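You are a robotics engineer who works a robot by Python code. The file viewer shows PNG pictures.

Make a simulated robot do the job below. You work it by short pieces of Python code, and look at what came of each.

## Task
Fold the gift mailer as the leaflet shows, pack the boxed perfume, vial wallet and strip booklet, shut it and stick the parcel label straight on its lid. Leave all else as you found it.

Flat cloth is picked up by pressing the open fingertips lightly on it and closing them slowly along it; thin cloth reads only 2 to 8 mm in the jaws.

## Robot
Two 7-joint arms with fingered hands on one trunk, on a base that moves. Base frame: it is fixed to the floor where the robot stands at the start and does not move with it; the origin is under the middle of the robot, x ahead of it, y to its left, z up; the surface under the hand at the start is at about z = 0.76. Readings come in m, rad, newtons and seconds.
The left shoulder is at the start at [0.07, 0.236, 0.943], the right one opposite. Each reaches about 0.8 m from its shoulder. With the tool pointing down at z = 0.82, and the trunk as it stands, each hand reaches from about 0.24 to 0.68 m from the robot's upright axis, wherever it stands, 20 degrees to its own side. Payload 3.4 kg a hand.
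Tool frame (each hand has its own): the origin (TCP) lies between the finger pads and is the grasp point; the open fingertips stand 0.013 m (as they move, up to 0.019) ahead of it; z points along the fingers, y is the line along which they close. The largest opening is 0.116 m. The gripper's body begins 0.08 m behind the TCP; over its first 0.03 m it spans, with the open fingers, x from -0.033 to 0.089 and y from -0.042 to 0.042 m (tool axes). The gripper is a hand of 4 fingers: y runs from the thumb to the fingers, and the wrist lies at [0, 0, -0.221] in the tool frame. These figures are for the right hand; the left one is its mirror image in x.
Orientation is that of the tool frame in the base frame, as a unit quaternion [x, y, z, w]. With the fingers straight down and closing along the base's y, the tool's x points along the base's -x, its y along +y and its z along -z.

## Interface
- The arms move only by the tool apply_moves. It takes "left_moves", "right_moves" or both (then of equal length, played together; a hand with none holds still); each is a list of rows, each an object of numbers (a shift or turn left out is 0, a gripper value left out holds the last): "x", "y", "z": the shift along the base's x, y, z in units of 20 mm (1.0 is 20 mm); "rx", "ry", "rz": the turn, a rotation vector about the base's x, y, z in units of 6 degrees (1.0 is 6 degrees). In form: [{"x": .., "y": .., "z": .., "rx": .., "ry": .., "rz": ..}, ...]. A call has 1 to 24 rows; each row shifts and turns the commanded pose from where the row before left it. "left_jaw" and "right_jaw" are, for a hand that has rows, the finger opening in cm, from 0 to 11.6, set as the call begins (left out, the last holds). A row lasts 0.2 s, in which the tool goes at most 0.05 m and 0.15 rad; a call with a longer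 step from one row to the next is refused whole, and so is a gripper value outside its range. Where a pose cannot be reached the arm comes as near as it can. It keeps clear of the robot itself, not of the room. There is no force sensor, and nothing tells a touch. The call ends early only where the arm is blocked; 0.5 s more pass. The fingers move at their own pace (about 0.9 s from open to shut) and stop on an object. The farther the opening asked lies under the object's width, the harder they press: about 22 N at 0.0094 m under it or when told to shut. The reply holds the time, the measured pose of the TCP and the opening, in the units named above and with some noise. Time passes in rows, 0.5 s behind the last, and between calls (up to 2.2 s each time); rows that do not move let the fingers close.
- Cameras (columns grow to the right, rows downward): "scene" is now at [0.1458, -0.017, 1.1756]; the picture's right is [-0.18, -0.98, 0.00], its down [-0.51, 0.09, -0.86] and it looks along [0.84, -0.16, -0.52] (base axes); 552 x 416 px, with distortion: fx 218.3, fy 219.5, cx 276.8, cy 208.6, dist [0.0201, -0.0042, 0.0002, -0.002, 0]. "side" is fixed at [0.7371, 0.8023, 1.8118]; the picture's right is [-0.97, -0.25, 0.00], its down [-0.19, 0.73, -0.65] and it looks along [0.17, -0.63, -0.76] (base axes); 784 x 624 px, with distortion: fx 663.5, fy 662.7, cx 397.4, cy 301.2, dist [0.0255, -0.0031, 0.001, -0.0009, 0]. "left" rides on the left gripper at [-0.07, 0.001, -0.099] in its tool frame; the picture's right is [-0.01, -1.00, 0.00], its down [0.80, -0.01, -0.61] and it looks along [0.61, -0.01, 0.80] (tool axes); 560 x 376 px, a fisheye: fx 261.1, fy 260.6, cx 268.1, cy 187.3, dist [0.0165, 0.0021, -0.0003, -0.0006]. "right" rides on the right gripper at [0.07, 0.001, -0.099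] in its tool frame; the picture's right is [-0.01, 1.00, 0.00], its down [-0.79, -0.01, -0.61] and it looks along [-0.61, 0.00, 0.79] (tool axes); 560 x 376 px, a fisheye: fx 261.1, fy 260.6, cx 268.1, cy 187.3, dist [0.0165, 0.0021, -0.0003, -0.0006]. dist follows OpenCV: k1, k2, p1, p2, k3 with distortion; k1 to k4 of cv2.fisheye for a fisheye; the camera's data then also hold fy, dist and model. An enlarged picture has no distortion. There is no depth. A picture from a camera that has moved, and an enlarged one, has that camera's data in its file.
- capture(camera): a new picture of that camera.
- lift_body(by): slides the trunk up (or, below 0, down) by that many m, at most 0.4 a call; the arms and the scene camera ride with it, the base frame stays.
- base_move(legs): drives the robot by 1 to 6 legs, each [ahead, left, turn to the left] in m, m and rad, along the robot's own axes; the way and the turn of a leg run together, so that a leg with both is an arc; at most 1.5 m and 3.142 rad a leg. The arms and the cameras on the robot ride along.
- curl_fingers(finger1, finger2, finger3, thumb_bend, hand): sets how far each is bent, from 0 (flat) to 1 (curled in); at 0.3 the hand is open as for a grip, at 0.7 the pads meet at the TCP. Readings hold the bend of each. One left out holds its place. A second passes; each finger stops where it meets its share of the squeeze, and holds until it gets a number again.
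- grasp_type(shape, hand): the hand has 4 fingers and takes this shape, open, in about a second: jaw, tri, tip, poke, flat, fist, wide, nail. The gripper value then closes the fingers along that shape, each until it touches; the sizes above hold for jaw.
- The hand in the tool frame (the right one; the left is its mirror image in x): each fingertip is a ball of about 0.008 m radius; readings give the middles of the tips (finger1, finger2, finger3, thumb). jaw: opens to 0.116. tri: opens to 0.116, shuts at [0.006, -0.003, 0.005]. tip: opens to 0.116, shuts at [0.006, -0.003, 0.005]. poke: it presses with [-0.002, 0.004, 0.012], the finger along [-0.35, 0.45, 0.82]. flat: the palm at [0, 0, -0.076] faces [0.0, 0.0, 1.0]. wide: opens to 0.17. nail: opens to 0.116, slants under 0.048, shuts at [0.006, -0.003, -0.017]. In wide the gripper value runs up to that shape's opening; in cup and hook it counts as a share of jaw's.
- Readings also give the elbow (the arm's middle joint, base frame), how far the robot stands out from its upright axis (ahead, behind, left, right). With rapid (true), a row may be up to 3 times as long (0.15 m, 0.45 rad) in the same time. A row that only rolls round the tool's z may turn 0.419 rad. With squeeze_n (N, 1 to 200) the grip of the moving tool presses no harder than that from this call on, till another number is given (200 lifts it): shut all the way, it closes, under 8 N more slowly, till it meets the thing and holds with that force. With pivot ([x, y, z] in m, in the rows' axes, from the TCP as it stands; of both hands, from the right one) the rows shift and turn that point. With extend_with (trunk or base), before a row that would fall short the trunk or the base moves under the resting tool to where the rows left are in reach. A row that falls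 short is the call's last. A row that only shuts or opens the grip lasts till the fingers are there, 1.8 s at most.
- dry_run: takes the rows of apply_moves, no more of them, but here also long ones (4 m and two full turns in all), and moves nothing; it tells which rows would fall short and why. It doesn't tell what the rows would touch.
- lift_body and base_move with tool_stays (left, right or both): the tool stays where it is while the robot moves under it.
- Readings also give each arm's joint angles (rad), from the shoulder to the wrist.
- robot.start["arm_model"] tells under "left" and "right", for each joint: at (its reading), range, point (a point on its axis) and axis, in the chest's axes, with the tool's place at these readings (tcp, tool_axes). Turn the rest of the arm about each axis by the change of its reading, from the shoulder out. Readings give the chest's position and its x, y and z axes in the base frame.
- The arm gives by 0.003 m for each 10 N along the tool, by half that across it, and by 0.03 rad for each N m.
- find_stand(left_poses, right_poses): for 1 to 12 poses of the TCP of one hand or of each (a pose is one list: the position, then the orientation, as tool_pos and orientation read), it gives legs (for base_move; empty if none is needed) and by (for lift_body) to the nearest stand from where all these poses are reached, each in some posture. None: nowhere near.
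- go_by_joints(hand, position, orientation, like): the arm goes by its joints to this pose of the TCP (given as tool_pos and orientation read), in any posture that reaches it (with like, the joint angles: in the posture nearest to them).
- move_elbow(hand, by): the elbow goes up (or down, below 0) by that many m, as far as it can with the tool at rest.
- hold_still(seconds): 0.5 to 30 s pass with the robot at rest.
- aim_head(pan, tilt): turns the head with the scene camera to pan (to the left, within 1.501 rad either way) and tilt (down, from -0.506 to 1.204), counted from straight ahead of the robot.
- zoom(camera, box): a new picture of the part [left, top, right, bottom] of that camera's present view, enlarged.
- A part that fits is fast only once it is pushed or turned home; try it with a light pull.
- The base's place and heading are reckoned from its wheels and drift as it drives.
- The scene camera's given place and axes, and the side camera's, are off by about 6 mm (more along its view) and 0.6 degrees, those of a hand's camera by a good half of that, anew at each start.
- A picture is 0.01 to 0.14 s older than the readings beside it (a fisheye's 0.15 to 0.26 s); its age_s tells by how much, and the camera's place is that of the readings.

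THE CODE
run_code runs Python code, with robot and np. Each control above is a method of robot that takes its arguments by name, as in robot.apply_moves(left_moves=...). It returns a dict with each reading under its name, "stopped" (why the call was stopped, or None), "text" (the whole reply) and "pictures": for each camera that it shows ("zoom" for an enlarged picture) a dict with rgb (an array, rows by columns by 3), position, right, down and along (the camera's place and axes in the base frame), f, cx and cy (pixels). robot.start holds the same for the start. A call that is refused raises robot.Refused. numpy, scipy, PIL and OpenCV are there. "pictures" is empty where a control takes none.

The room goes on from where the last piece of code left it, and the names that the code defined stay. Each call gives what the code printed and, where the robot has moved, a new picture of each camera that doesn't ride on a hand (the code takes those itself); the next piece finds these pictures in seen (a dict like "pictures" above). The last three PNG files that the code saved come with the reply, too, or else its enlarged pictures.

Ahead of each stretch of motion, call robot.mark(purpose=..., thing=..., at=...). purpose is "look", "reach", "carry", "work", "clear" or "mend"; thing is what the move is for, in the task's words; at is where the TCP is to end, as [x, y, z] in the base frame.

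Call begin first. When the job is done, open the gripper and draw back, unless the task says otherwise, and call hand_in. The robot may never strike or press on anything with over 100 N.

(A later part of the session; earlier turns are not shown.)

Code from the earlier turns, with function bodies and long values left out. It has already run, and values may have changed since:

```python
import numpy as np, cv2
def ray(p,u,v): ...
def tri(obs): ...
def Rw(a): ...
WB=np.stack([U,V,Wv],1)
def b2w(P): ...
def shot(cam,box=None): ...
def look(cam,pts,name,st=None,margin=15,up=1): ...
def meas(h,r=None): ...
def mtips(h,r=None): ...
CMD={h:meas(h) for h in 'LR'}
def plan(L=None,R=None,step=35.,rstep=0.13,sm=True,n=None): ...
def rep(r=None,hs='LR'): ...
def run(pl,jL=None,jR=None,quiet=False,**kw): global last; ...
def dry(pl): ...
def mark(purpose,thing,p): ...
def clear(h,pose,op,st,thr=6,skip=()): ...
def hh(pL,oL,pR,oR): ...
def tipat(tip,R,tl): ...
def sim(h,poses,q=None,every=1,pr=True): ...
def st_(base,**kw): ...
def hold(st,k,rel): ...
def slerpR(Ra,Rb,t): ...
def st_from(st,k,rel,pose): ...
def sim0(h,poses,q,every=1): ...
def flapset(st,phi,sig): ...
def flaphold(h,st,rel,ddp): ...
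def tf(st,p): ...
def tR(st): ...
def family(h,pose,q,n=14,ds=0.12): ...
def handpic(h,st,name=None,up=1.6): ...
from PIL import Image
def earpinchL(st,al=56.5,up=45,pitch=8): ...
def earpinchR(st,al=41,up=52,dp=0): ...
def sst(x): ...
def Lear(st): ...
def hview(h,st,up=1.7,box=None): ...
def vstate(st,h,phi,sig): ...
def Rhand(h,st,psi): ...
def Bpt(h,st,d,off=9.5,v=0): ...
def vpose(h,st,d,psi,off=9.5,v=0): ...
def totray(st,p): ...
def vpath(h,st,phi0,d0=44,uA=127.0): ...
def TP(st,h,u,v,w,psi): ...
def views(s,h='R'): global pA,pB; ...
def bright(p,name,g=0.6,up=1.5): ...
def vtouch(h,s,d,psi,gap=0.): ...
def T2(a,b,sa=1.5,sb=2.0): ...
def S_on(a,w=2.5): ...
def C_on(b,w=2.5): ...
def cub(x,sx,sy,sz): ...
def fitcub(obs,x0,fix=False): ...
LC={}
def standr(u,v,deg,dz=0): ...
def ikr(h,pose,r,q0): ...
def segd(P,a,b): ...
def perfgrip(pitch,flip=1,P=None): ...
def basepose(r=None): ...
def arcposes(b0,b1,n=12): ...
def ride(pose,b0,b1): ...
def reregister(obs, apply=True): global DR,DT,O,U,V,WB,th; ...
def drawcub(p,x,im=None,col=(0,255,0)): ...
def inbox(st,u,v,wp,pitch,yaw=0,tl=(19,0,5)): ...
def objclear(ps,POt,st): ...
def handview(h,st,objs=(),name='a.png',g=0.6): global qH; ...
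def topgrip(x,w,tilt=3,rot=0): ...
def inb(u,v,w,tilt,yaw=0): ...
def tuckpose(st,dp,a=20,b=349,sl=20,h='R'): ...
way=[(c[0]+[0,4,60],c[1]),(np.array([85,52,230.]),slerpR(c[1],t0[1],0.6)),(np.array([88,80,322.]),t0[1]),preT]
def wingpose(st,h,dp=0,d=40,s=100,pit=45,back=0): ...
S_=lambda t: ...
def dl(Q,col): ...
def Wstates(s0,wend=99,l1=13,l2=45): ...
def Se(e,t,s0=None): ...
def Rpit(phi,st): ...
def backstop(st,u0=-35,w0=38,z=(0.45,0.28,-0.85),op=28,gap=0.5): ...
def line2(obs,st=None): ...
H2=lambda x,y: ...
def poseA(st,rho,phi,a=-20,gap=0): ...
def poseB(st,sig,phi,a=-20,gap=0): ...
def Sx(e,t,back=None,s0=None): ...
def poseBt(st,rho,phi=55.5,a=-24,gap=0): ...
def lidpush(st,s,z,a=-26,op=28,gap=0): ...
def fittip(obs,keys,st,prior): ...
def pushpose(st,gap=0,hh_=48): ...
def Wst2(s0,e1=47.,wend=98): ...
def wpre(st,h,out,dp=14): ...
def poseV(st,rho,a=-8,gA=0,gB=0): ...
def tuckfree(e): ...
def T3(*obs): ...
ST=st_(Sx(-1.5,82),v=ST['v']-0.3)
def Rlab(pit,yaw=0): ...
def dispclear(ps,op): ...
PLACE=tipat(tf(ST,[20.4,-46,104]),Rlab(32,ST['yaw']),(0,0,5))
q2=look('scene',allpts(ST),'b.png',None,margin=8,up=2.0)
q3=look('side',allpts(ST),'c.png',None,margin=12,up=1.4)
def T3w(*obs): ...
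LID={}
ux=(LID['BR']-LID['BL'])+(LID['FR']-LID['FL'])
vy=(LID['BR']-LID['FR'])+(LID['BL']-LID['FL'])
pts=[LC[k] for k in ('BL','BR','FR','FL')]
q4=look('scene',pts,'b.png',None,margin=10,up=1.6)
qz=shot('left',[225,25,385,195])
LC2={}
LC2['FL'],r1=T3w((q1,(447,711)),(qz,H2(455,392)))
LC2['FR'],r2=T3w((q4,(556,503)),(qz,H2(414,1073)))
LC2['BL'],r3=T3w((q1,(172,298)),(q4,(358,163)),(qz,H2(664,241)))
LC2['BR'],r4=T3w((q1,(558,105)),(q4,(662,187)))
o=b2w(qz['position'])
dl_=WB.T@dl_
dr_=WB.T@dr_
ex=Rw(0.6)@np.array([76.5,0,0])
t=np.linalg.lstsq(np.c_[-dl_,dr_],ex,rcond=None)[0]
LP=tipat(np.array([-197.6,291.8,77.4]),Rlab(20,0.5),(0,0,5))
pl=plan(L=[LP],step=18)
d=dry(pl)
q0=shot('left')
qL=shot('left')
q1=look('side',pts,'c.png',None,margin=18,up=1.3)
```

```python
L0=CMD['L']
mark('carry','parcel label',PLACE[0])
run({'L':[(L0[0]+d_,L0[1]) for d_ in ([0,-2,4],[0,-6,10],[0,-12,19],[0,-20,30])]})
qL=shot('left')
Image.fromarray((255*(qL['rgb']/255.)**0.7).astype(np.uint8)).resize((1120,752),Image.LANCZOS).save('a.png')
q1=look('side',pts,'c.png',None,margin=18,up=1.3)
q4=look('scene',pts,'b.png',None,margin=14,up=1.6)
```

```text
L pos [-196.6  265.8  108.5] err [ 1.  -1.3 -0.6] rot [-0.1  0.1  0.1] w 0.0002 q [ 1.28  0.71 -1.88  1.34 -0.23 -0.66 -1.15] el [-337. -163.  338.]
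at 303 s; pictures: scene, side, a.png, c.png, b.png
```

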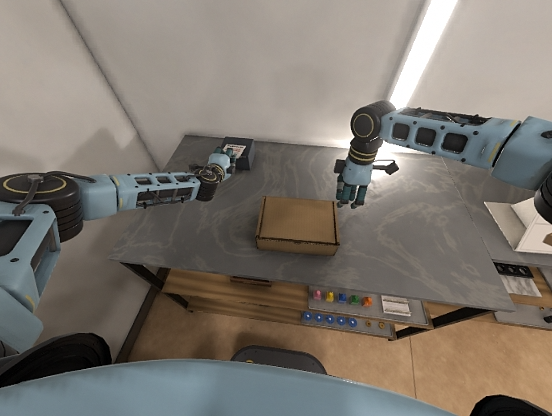

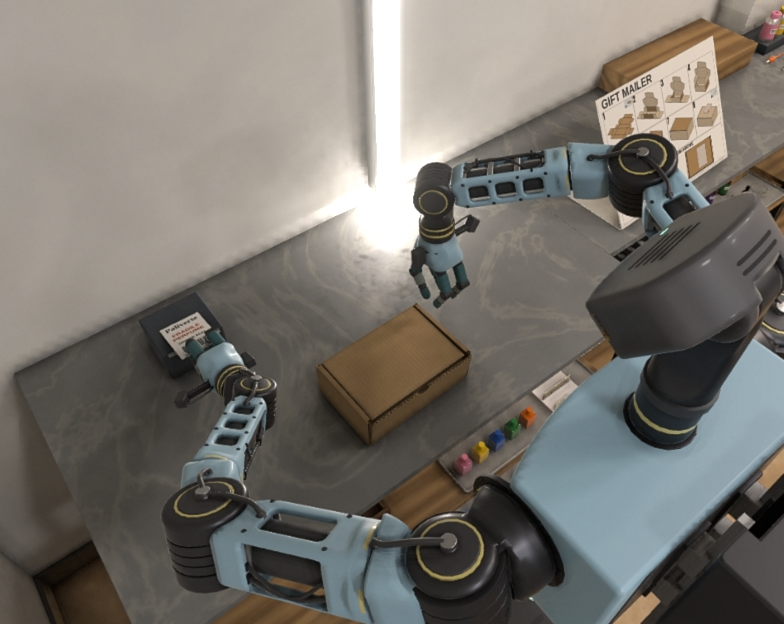

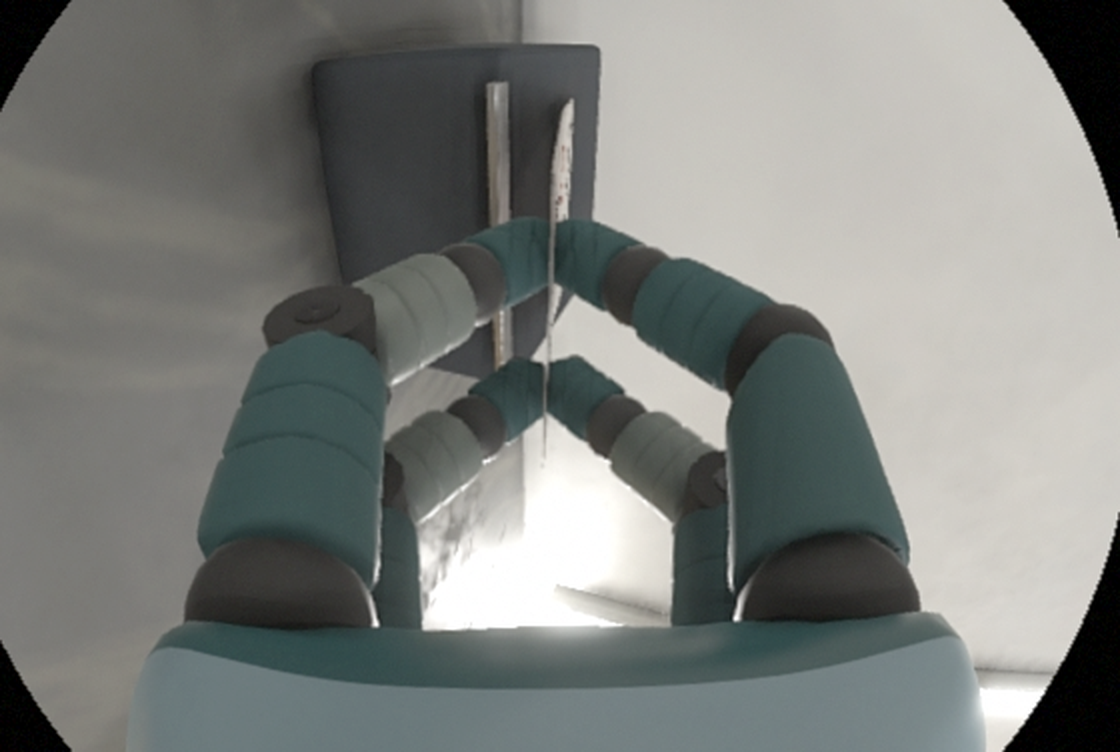

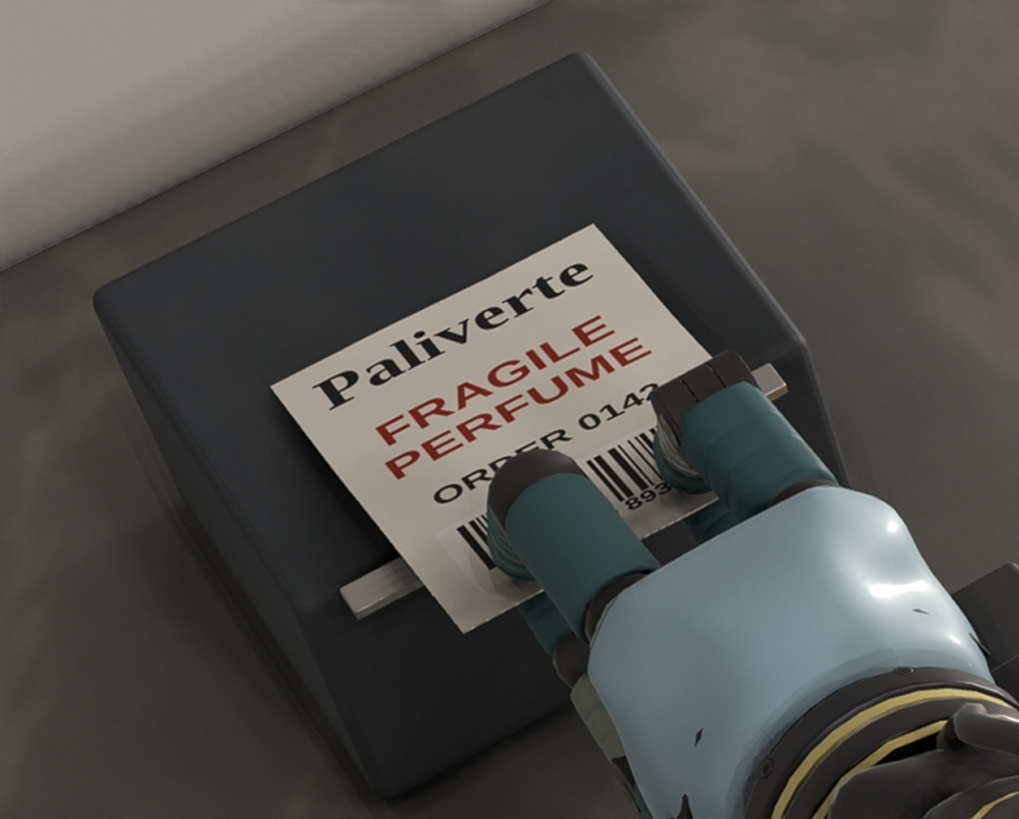

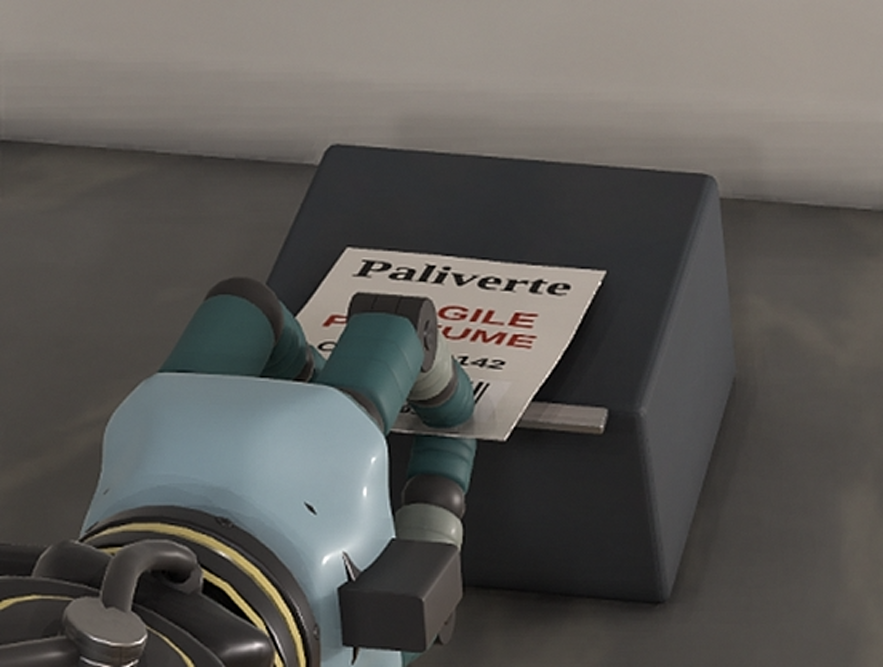

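```python
YAW=2.0
CEN=np.mean(list(LID.values()),0)+Rw(YAW)@np.array([20.4,0.5,0]); print(CEN)
HOV=tipat(CEN+Rw(YAW)@np.array([0,-42,0])+[0,0,74],Rlab(24,YAW),(0,0,5))
L0=CMD['L']
pl=plan(L=[(np.array([-185,215,150.]),Rlab(21,0.7)),(np.array([-50,70,172.]),Rlab(23,1.5)),HOV],step=30,rstep=0.1)
print(len(pl['L']),min(hh(a,0,CMD['R'],14)[0] for a in pl['L'])); Q=sim('L',pl['L'],every=3)
d=dry(pl); assert 'every row' in d['text']
mark('carry','parcel label',PLACE[0])
run(pl)
lp=[CEN+Rw(YAW)@np.array([a,b,0])+[0,0,c] for a in (-45,45) for b,c in ((62,0),(-60,85))]
q1=look('side',lp,'c.png',None,margin=14,up=1.3)
q4=look('scene',lp,'b.png',None,margin=10,up=1.6)
qL=shot('left'); qR=shot('right')
Image.fromarray((255*(np.vstack([qL['rgb'],qR['rgb']])/255.)**0.7).astype(np.uint8)).resize((1120,1504),Image.LANCZOS).save('a.png')
```

```text
[88.1485 54.9096 81.3346]
14 58.5
0 [ 1.3   0.79 -1.86  1.5  -0.18 -0.73 -1.23] m 0.70 el [-356. -173.  351.] 
3 [ 1.28  0.89 -1.8   1.87 -0.1  -1.   -1.37] m 0.64 el [-375. -191.  353.] 
6 [ 1.2   0.82 -1.74  2.09 -0.11 -1.3  -1.42] m 0.42 el [-361. -183.  334.] 
9 [ 1.09  0.6  -1.7   2.15 -0.14 -1.58 -1.46] m 0.37 el [-312. -162.  300.] 
12 [ 0.98  0.3  -1.67  2.02 -0.21 -1.77 -1.5 ] m 0.24 el [-234. -152.  262.] 
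13 [ 0.94  0.19 -1.66  1.96 -0.24 -1.81 -1.52] m 0.20 el [-206. -155.  250.] 
dry 14 every row is in reach
left fingertips at the last pose, as now bent (base frame): [[0.888, 0.155, 0.908], [0.866, 0.125, 0.907], [0.87, 0.122, 0.916], [0.892, 0.152, 0.917]]
L pos [ 89.7   8.1 156. ] err [-0.  -0.3 -1.4] rot [-0.1  0.3  0. ] w 0.0002 q [ 1.18  0.16 -1.84  1.97 -0.01 -1.84 -1.3 ] el [-196. -126.  299.]
at 306 s; pictures: scene, side, c.png, b.png, a.png
```

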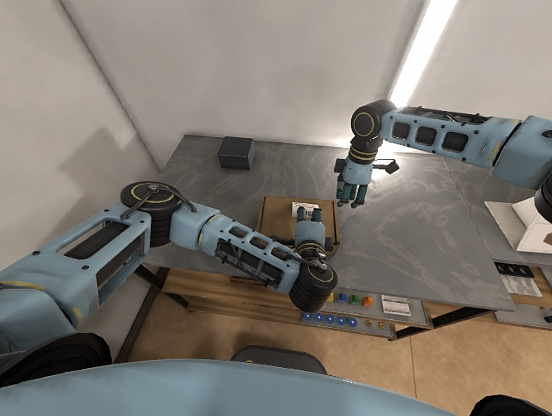

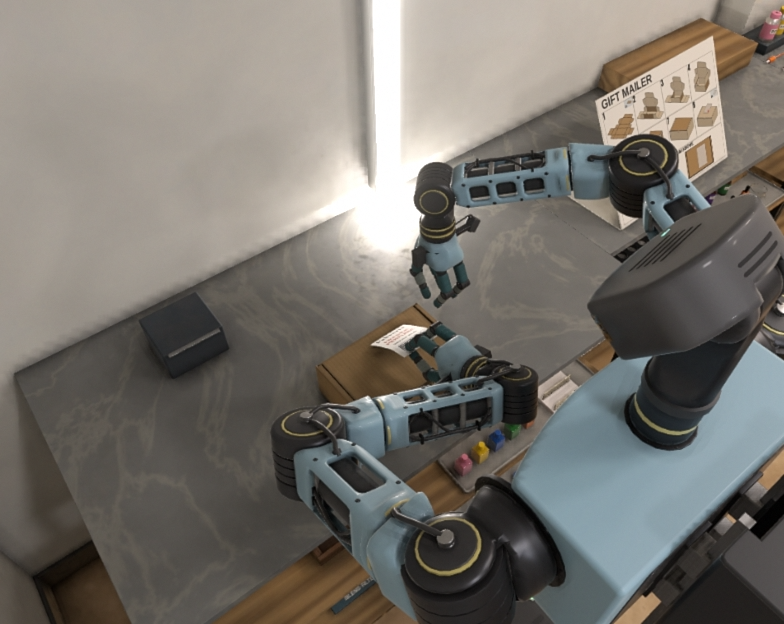

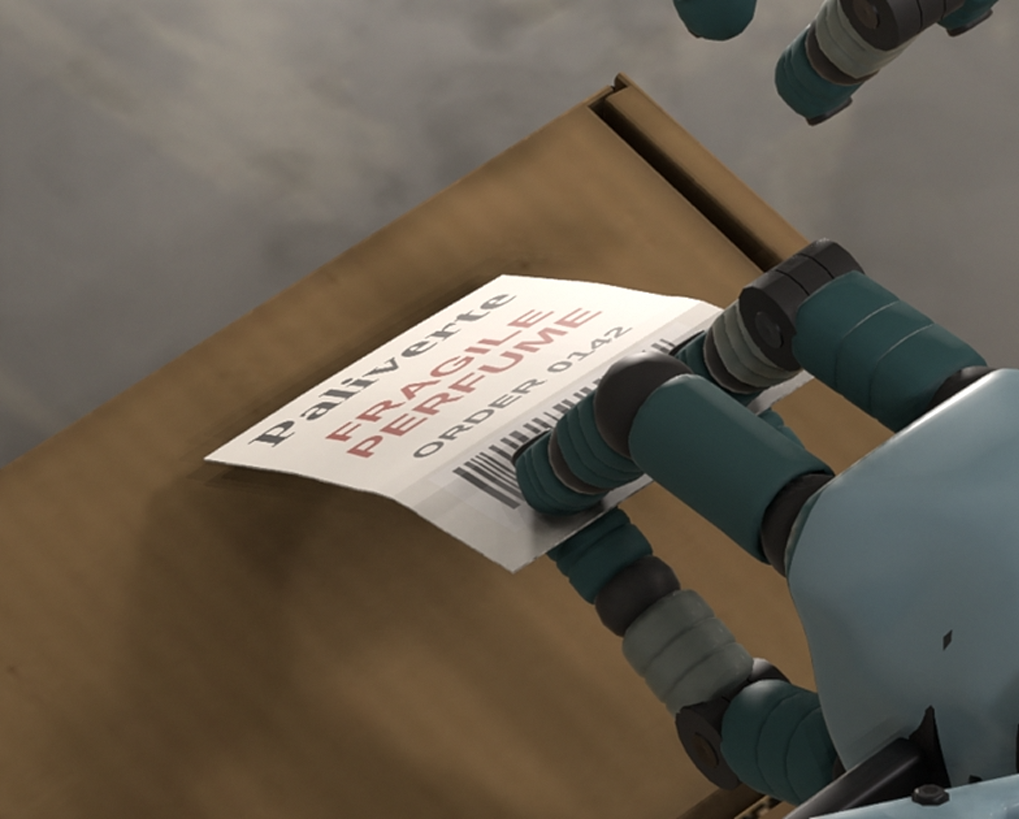

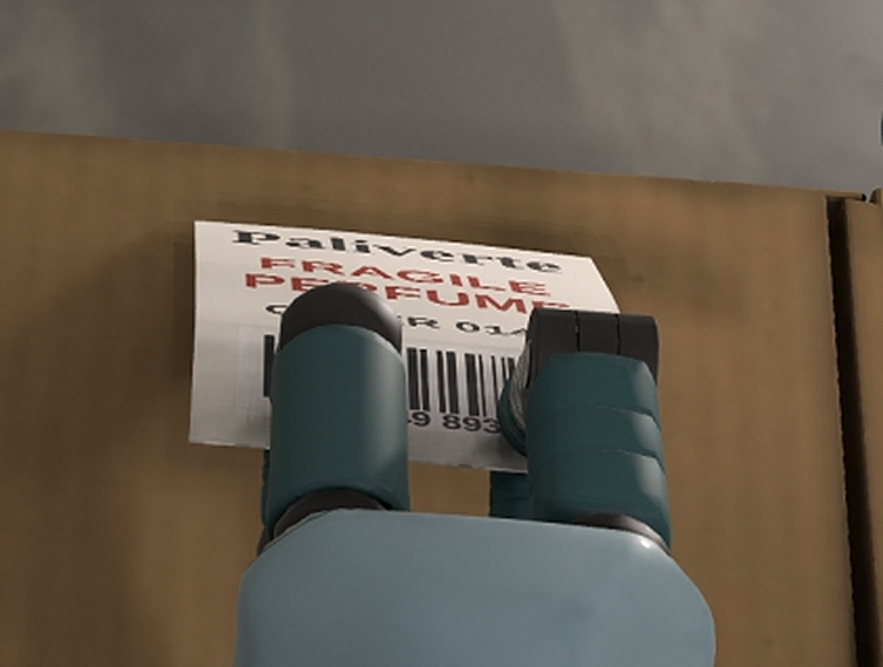

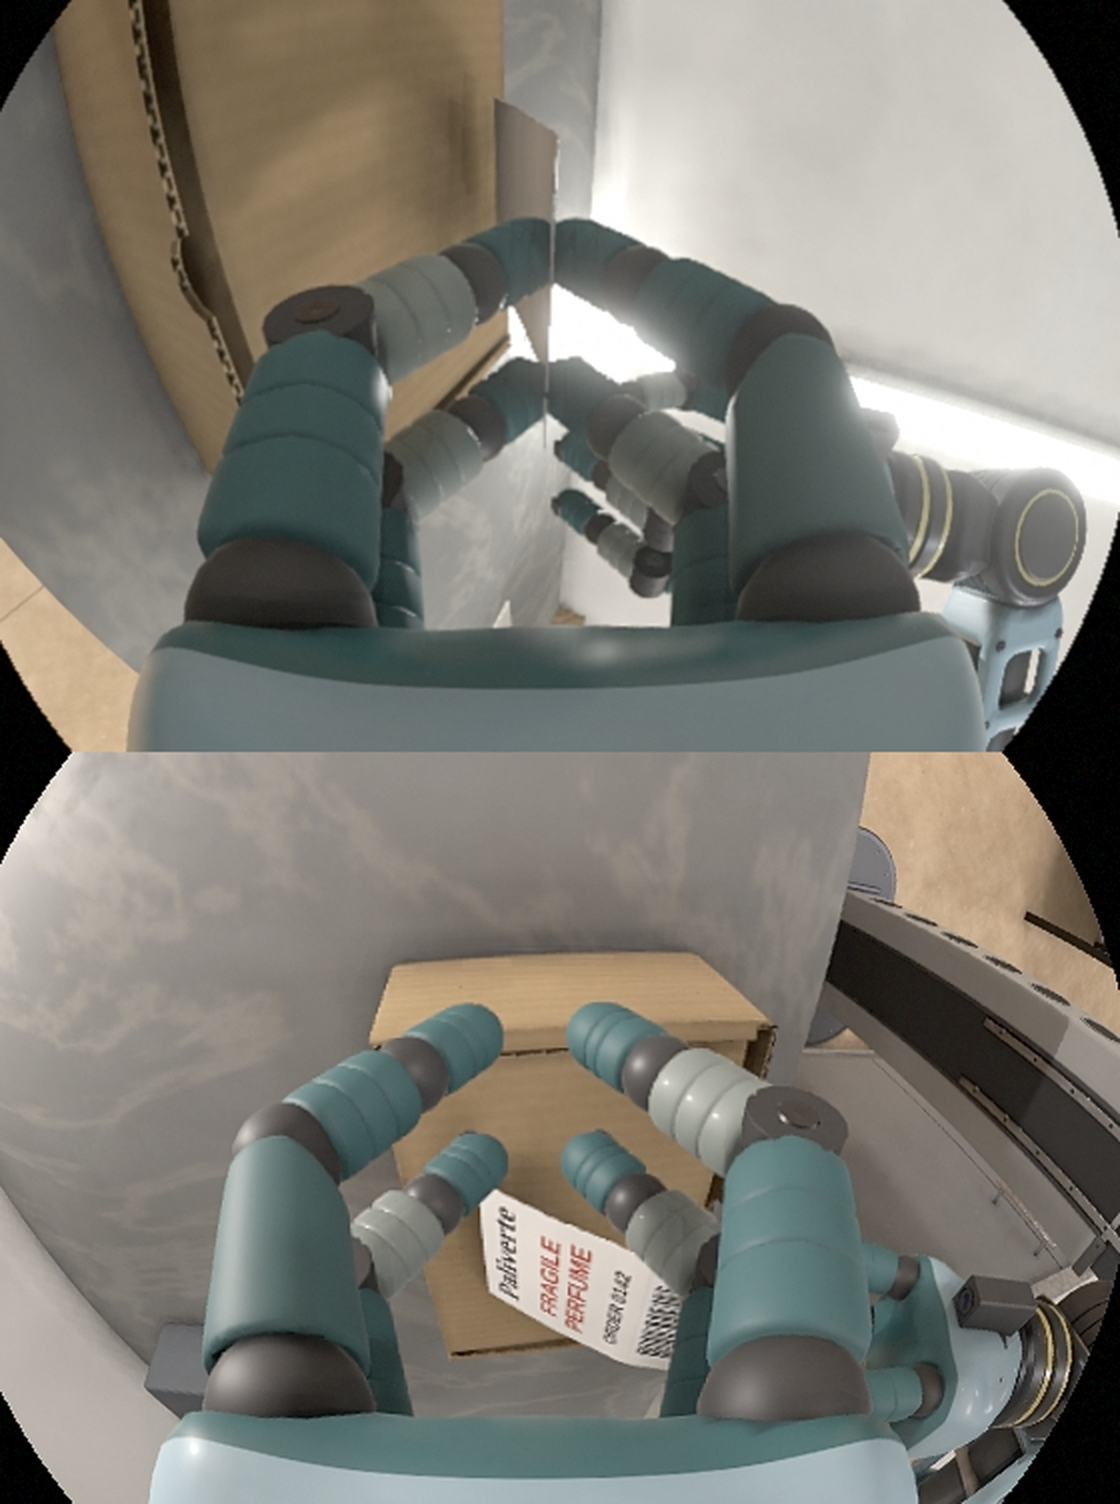

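```python
def tolid(p): return Rw(-YAW)@(p-CEN)
B_={}
B_['BL'],r1=T3w((q1,(205,459)),(q4,(195,221)),(qL,H2(495,98)),(qR,H2(488,569)))
B_['BR'],r2=T3w((q1,(502,274)),(q4,(590,257)),(qR,H2(494,438)))
B_['FL'],r3=T3w((q1,(513,573)),(q4,(190,442)))
B_['kL'],r4=T3w((q1,(395,497)),(q4,(196,312)),(qR,H2(620,611)))
for k in B_: print(k,tolid(B_[k]).round(1))
print(r1,r2,r3,r4)
print('two fixed views',tolid(T3w((q1,(205,459)),(q4,(195,221)))[0]).round(1),tolid(T3w((q1,(502,274)),(q4,(590,257)))[0]).round(1))
print('tips',[tolid(t).round(1) for t in mtips('L')])
print('lid',{k:tolid(v).round(1) for k,v in LID.items()})
```

```text
BL [-42.4  39.2  22.7]
BR [34.  37.4 20.1]
FL [-39.5 -52.8  77.1]
kL [-40.  -15.6  64.5]
[0.0017, 0.0032, 0.0077, 0.0119] [0.0011, 0.0013, 0.0004] [0.0004, 0.0004] [0.0023, 0.0012, 0.0034]
two fixed views [-40.1  41.5  16.1] [36.2 41.7 13.9]
tips [array([-18.6, -45.9,  69.8]), array([ 18.8, -46.2,  68.7]), array([ 19.1, -40.3,  77.6]), array([-19. , -42.1,  79.6])]
lid {'BL': array([-126.1,   72. ,    2. ]), 'BR': array([85.6, 72.4,  2.7]), 'FR': array([ 84.7, -73.3,  -2.2]), 'FL': array([-125.7,  -73.1,   -2.5])}
at 306 s; pictures: none, as the robot has not moved
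```

```python
now=tolid(np.mean(mtips('L'),0)); print('pinch',now.round(1))
off=CMD['L'][0]-meas('L')[0]
def lpose(v,w,pit,u=1.6): return tipat(CEN+Rw(YAW)@np.array([u,v,w]),Rlab(pit,YAW),(0,0,5))
LD=[lpose(-31,69.5,24),lpose(-28.2,61,24),lpose(-31,53,26),lpose(-35.5,44,29),lpose(-39.3,35,32),lpose(-41.8,27,34.5),lpose(-42.6,22.5,36)]
Sr=st_(ST,front=85.,w=4.0)
print(clear('L',LD[-1],0,Sr,15),clear('L',LD[-1],9,Sr,15))
def rpose(v,w,u=0,pit=88.2): return tipat(CEN+Rw(YAW)@np.array([u,v,w]),Rw(YAW-ST['yaw'])@Rpit(pit,ST),(0,0,15.5))
PIN=rpose(38,2.0); print(hh(LD[-1],9,PIN,14),hh(LD[-1],9,rpose(45,40,30),14))
d=dry({'L':LD}); assert 'every row' in d['text']
mark('carry','parcel label',LD[-1][0])
run({'L':LD})
print('tips',[tolid(t).round(1) for t in mtips('L')])
lp=[CEN+Rw(YAW)@np.array([a,b,0])+[0,0,c] for a in (-48,48) for b,c in ((66,0),(-66,25))]
q1=look('side',lp,'c.png',None,margin=10,up=1.3)
q4=look('scene',lp,'b.png',None,margin=8,up=1.6)
qL=shot('left'); qR=shot('right')
Image.fromarray((255*(np.vstack([qL['rgb'],qR['rgb']])/255.)**0.7).astype(np.uint8)).resize((1120,1504),Image.LANCZOS).save('a.png')
```

```text
pinch [  0.1 -43.6  73.9]
{'front': (5.3, 'fing'), 'lid': (7.0, 'fing'), 'tuck': (8.3, 'fing')} {'front': (3.8, 'fing'), 'lid': (4.3, 'tip'), 'tuck': (5.8, 'fing')}
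(17.3, 'tip', 'fing') (34.8, 'fing', 'fing')
dry 7 every row is in reach
left fingertips at the last pose, as now bent (base frame): [[0.886, 0.155, 0.857], [0.864, 0.124, 0.857], [0.869, 0.12, 0.864], [0.891, 0.151, 0.865]]
L pos [ 92.4   6.9 106.9] err [ 1.1 -1.5  0.1] rot [-0.1 -0.2  0.1] w 0.0 q [ 1.12  0.17 -1.79  1.89  0.14 -1.71 -1.31] el [-199. -132.  293.]
tips [array([-15.9, -48.2,  20.5]), array([ 21.5, -48.7,  19.7]), array([ 21. , -41.6,  28.4]), array([-16.4, -41.1,  27.6])]
at 309 s; pictures: scene, side, c.png, b.png, a.png
```

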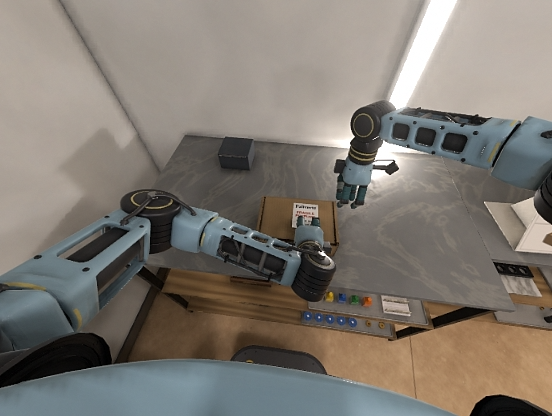

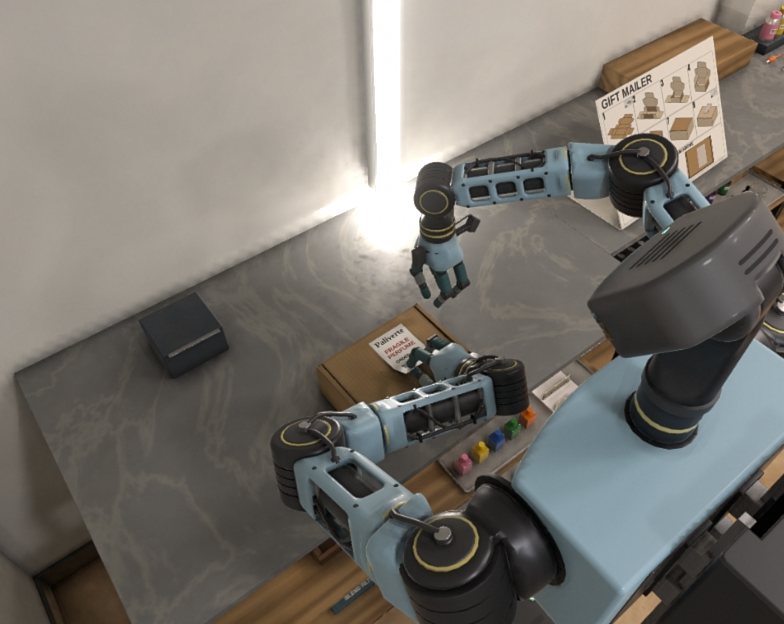

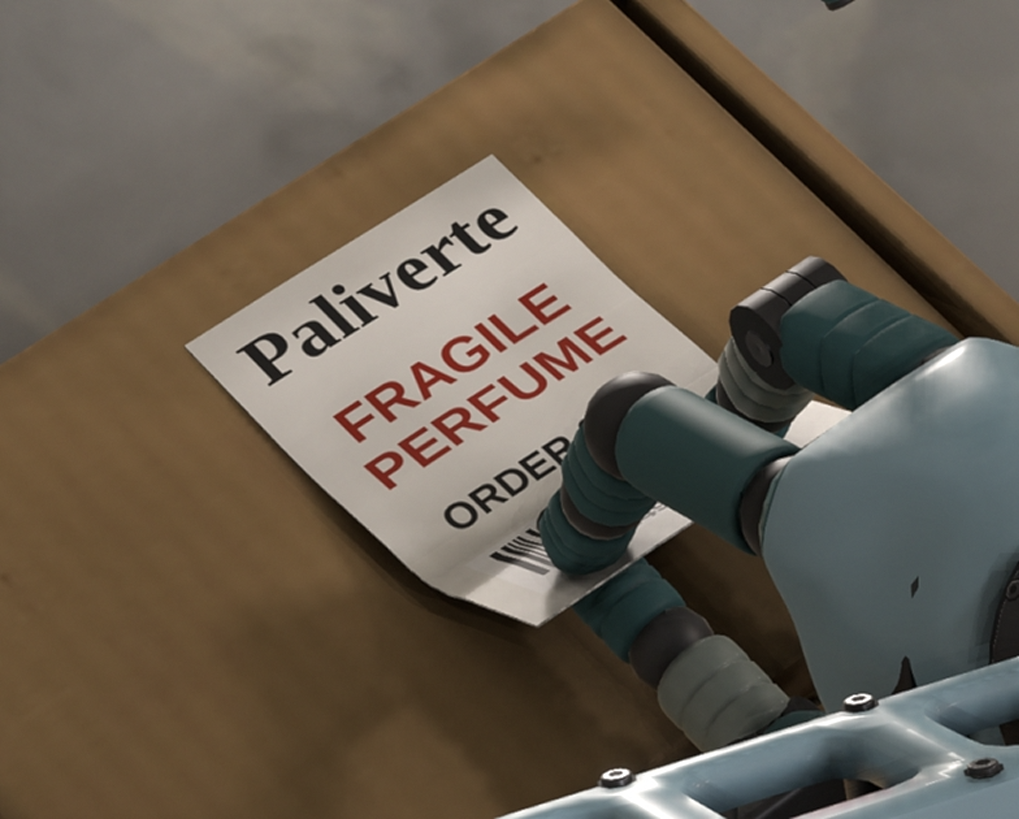

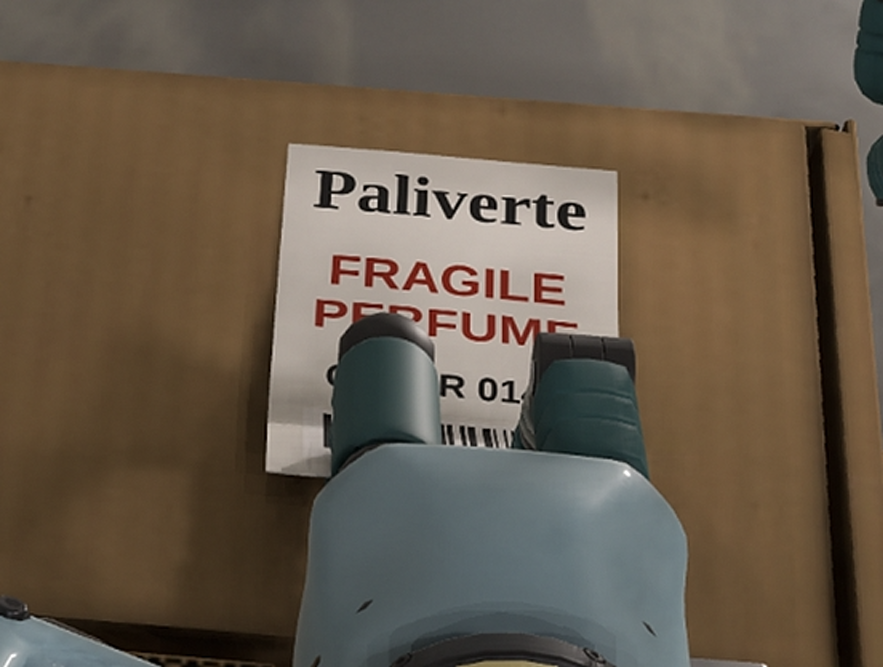

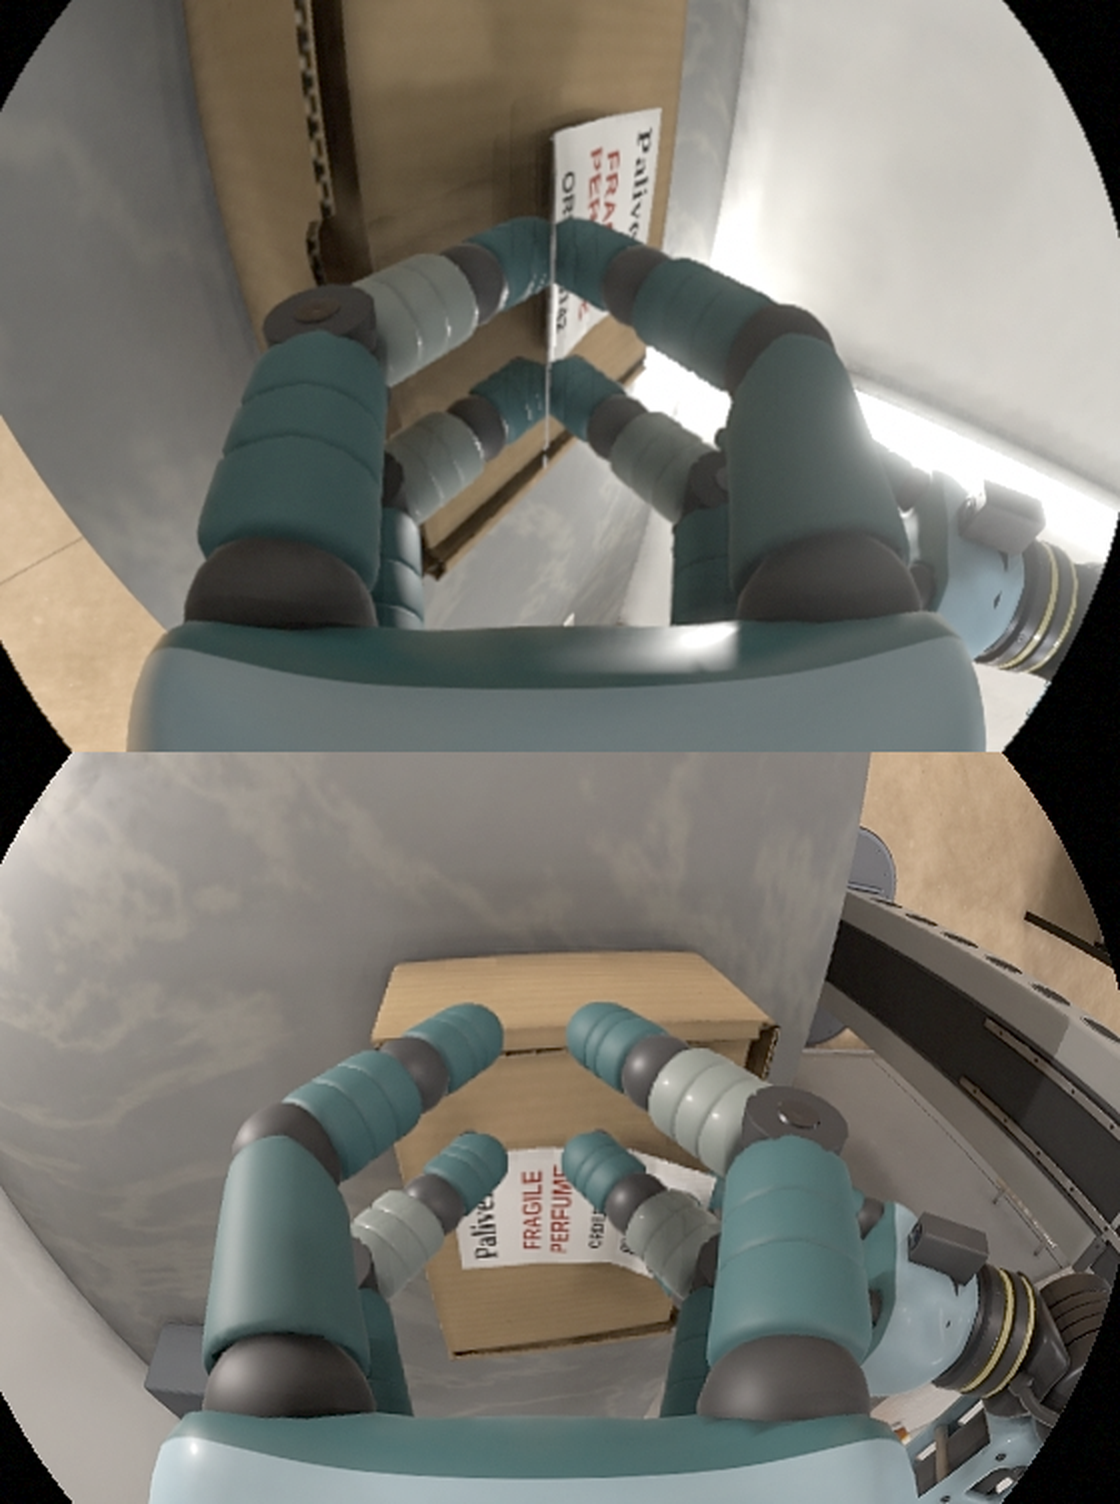

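```python
import inspect
for a,b in (((185,346),(288,143)),((492,155),(617,171)),((538,627),(266,472))):
    r=T3w((q1,a),(q4,b)); print(np.round(tolid(r[0]),1), r[1:])
print(CMD)
```

```text
[-35.5  53.9   2.2] ([0.0003, 0.0003],)
[41.2 53.6  1.1] ([0.0003, 0.0003],)
[-36.6 -54.1  29.3] ([0.0003, 0.0003],)
{'L': (array([ 91.3754,   8.3488, 106.7735]), array([[ 0.9994,  0.0205, -0.0282],
       [ 0.0349, -0.5874,  0.8085],
       [ 0.    , -0.809 , -0.5878]])), 'R': (array([192.,  85., 150.]), array([[ 0.9994,  0.0348,  0.0043],
       [ 0.0351, -0.9919, -0.1218],
       [ 0.    ,  0.1219, -0.9925]]))}
at 309 s; pictures: none, as the robot has not moved
```

```python
print(np.round([tolid(np.array(p)) for p in LID],1))
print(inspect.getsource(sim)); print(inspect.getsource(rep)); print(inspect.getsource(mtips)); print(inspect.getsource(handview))
print(np.round(mtips('L'),1), np.round(mtips('R'),1))
way=[rpose(42,35,25),rpose(38,14,3),rpose(38,4,3)]
pl=plan(R=way,step=25.)
for p in pl['R']: print(np.round(tolid(p[0]),1), hh(CMD['L'],0,p,14))
d=dry(pl)
pa=look('side',np.array(LID),'a.png',margin=30)
pb=look('scene',np.array(LID),'b.png',margin=20)
```

```text
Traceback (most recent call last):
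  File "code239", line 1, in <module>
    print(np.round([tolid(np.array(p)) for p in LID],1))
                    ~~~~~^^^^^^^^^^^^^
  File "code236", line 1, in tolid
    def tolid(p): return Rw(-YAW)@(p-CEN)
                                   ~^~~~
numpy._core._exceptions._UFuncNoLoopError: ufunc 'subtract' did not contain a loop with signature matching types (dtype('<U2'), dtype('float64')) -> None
at 309 s; pictures: none, as the robot has not moved
```

```python
print({k:np.round(tolid(np.array(p)),1) for k,p in LID.items()})
LP=np.array(list(LID.values()))
print(mtips('L'), mtips('R'))
way=[rpose(42,35,25),rpose(38,14,3),rpose(38,4,3)]
pl=plan(R=way,step=25.)
for p in pl['R']: print(np.round(tolid(p[0]),1), hh(CMD['L'],0,p,14))
d=dry(pl)
pa=look('side',LP,'a.png',margin=30)
pb=look('scene',LP,'b.png',margin=20)
```

```text
{'BL': array([-126.1,   72. ,    2. ]), 'BR': array([85.6, 72.4,  2.7]), 'FR': array([ 84.7, -73.3,  -2.2]), 'FL': array([-125.7,  -73.1,   -2.5])}
[[ 73.976    6.148  101.8241]
 [111.3722   6.9957 101.0673]
 [110.5903  14.0547 109.7626]
 [ 73.1949  13.3083 108.9607]] [[214.769   68.3296 147.6654]
 [176.7746  67.5941 148.0843]
 [175.7119  95.9934 144.8655]
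 [211.9732  97.653  144.2403]]
[81.5 30.9 63.4] (45.6, 'fing', 'fing')
[58.2 35.2 58. ] (33.3, 'fing', 'fing')
[35.1 38.8 51.2] (29.8, 'fing', 'fing')
[13.9 39.5 39.9] (29.2, 'fing', 'fing')
[ 3.  37.5 19.5] (21.0, 'fing', 'fing')
dry 5 every row is in reach
right fingertips at the last pose, as now bent (base frame): [[0.919, 0.082, 0.852], [0.942, 0.112, 0.853], [0.966, 0.095, 0.853], [0.944, 0.065, 0.853]]
at 309 s; pictures: scene, side, a.png, b.png
```

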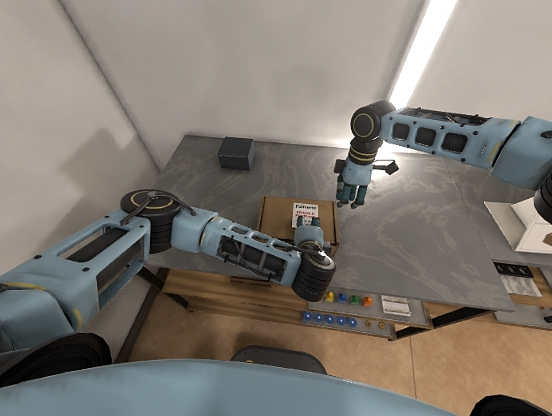

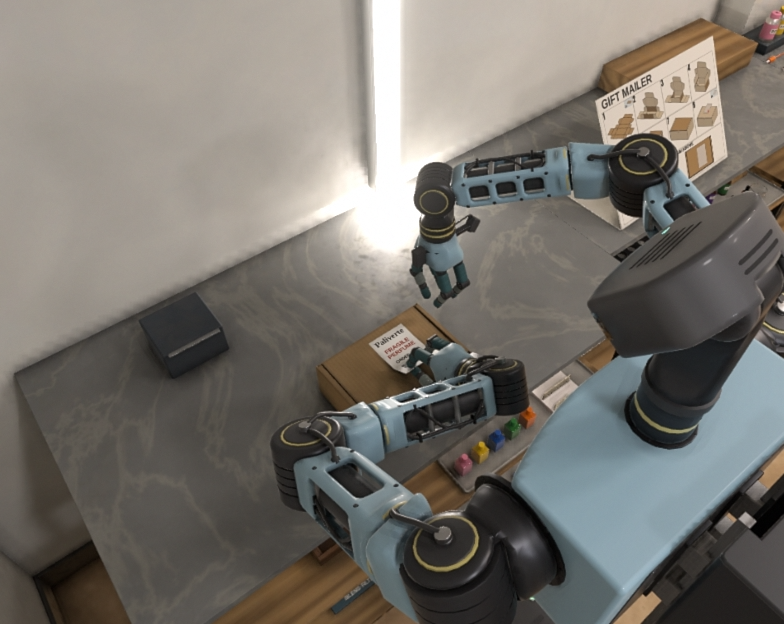

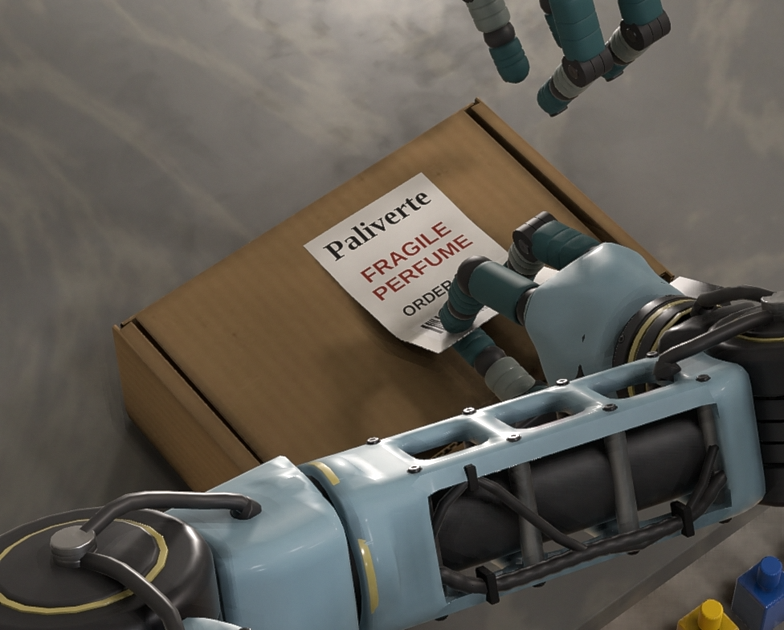

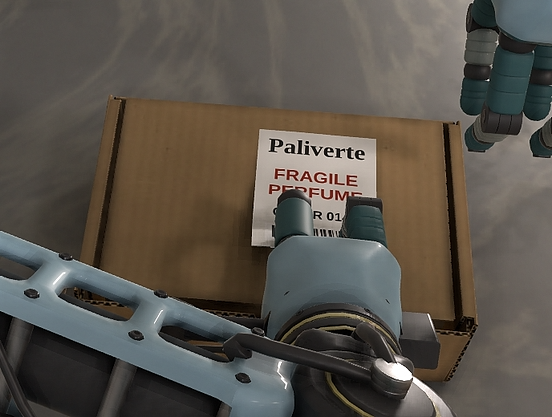

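```python
tgt=rpose(37,-3.5,3)
mark('work','parcel label',tgt[0])
way=[rpose(41,35,25),rpose(37,14,3),rpose(37,5,3)]
pl=plan(R=way,step=25.)
pl['R']+=[rpose(37,0.5,3),tgt,tgt]
print([hh(CMD['L'],0,p,14)[0] for p in pl['R']])
run(pl)
print(np.round([tolid(t) for t in mtips('R')],1))
pa=look('side',LP,'a.png',margin=30)
pb=look('scene',LP,'b.png',margin=20)
handview('L',None,name='c.png')
```

```text
[45.5, 32.9, 28.9, 28.6, 20.1, 19.1, 18.0, 18.0]
R pos [90.9 90.4 98.2] err [ 1.  -1.1  4.9] rot [-0.   0.2 -0. ] w 0.0147 q [ 1.63  0.19 -1.98  1.22  1.74 -1.2  -2.17] el [ 316. -102.  419.]
[[ 22.9  20.7  12.6]
 [-14.8  20.8  12.9]
 [-15.5  50.5  14.2]
 [ 21.1  50.3  13.6]]
at 311 s; pictures: scene, side, a.png, b.png, c.png
```

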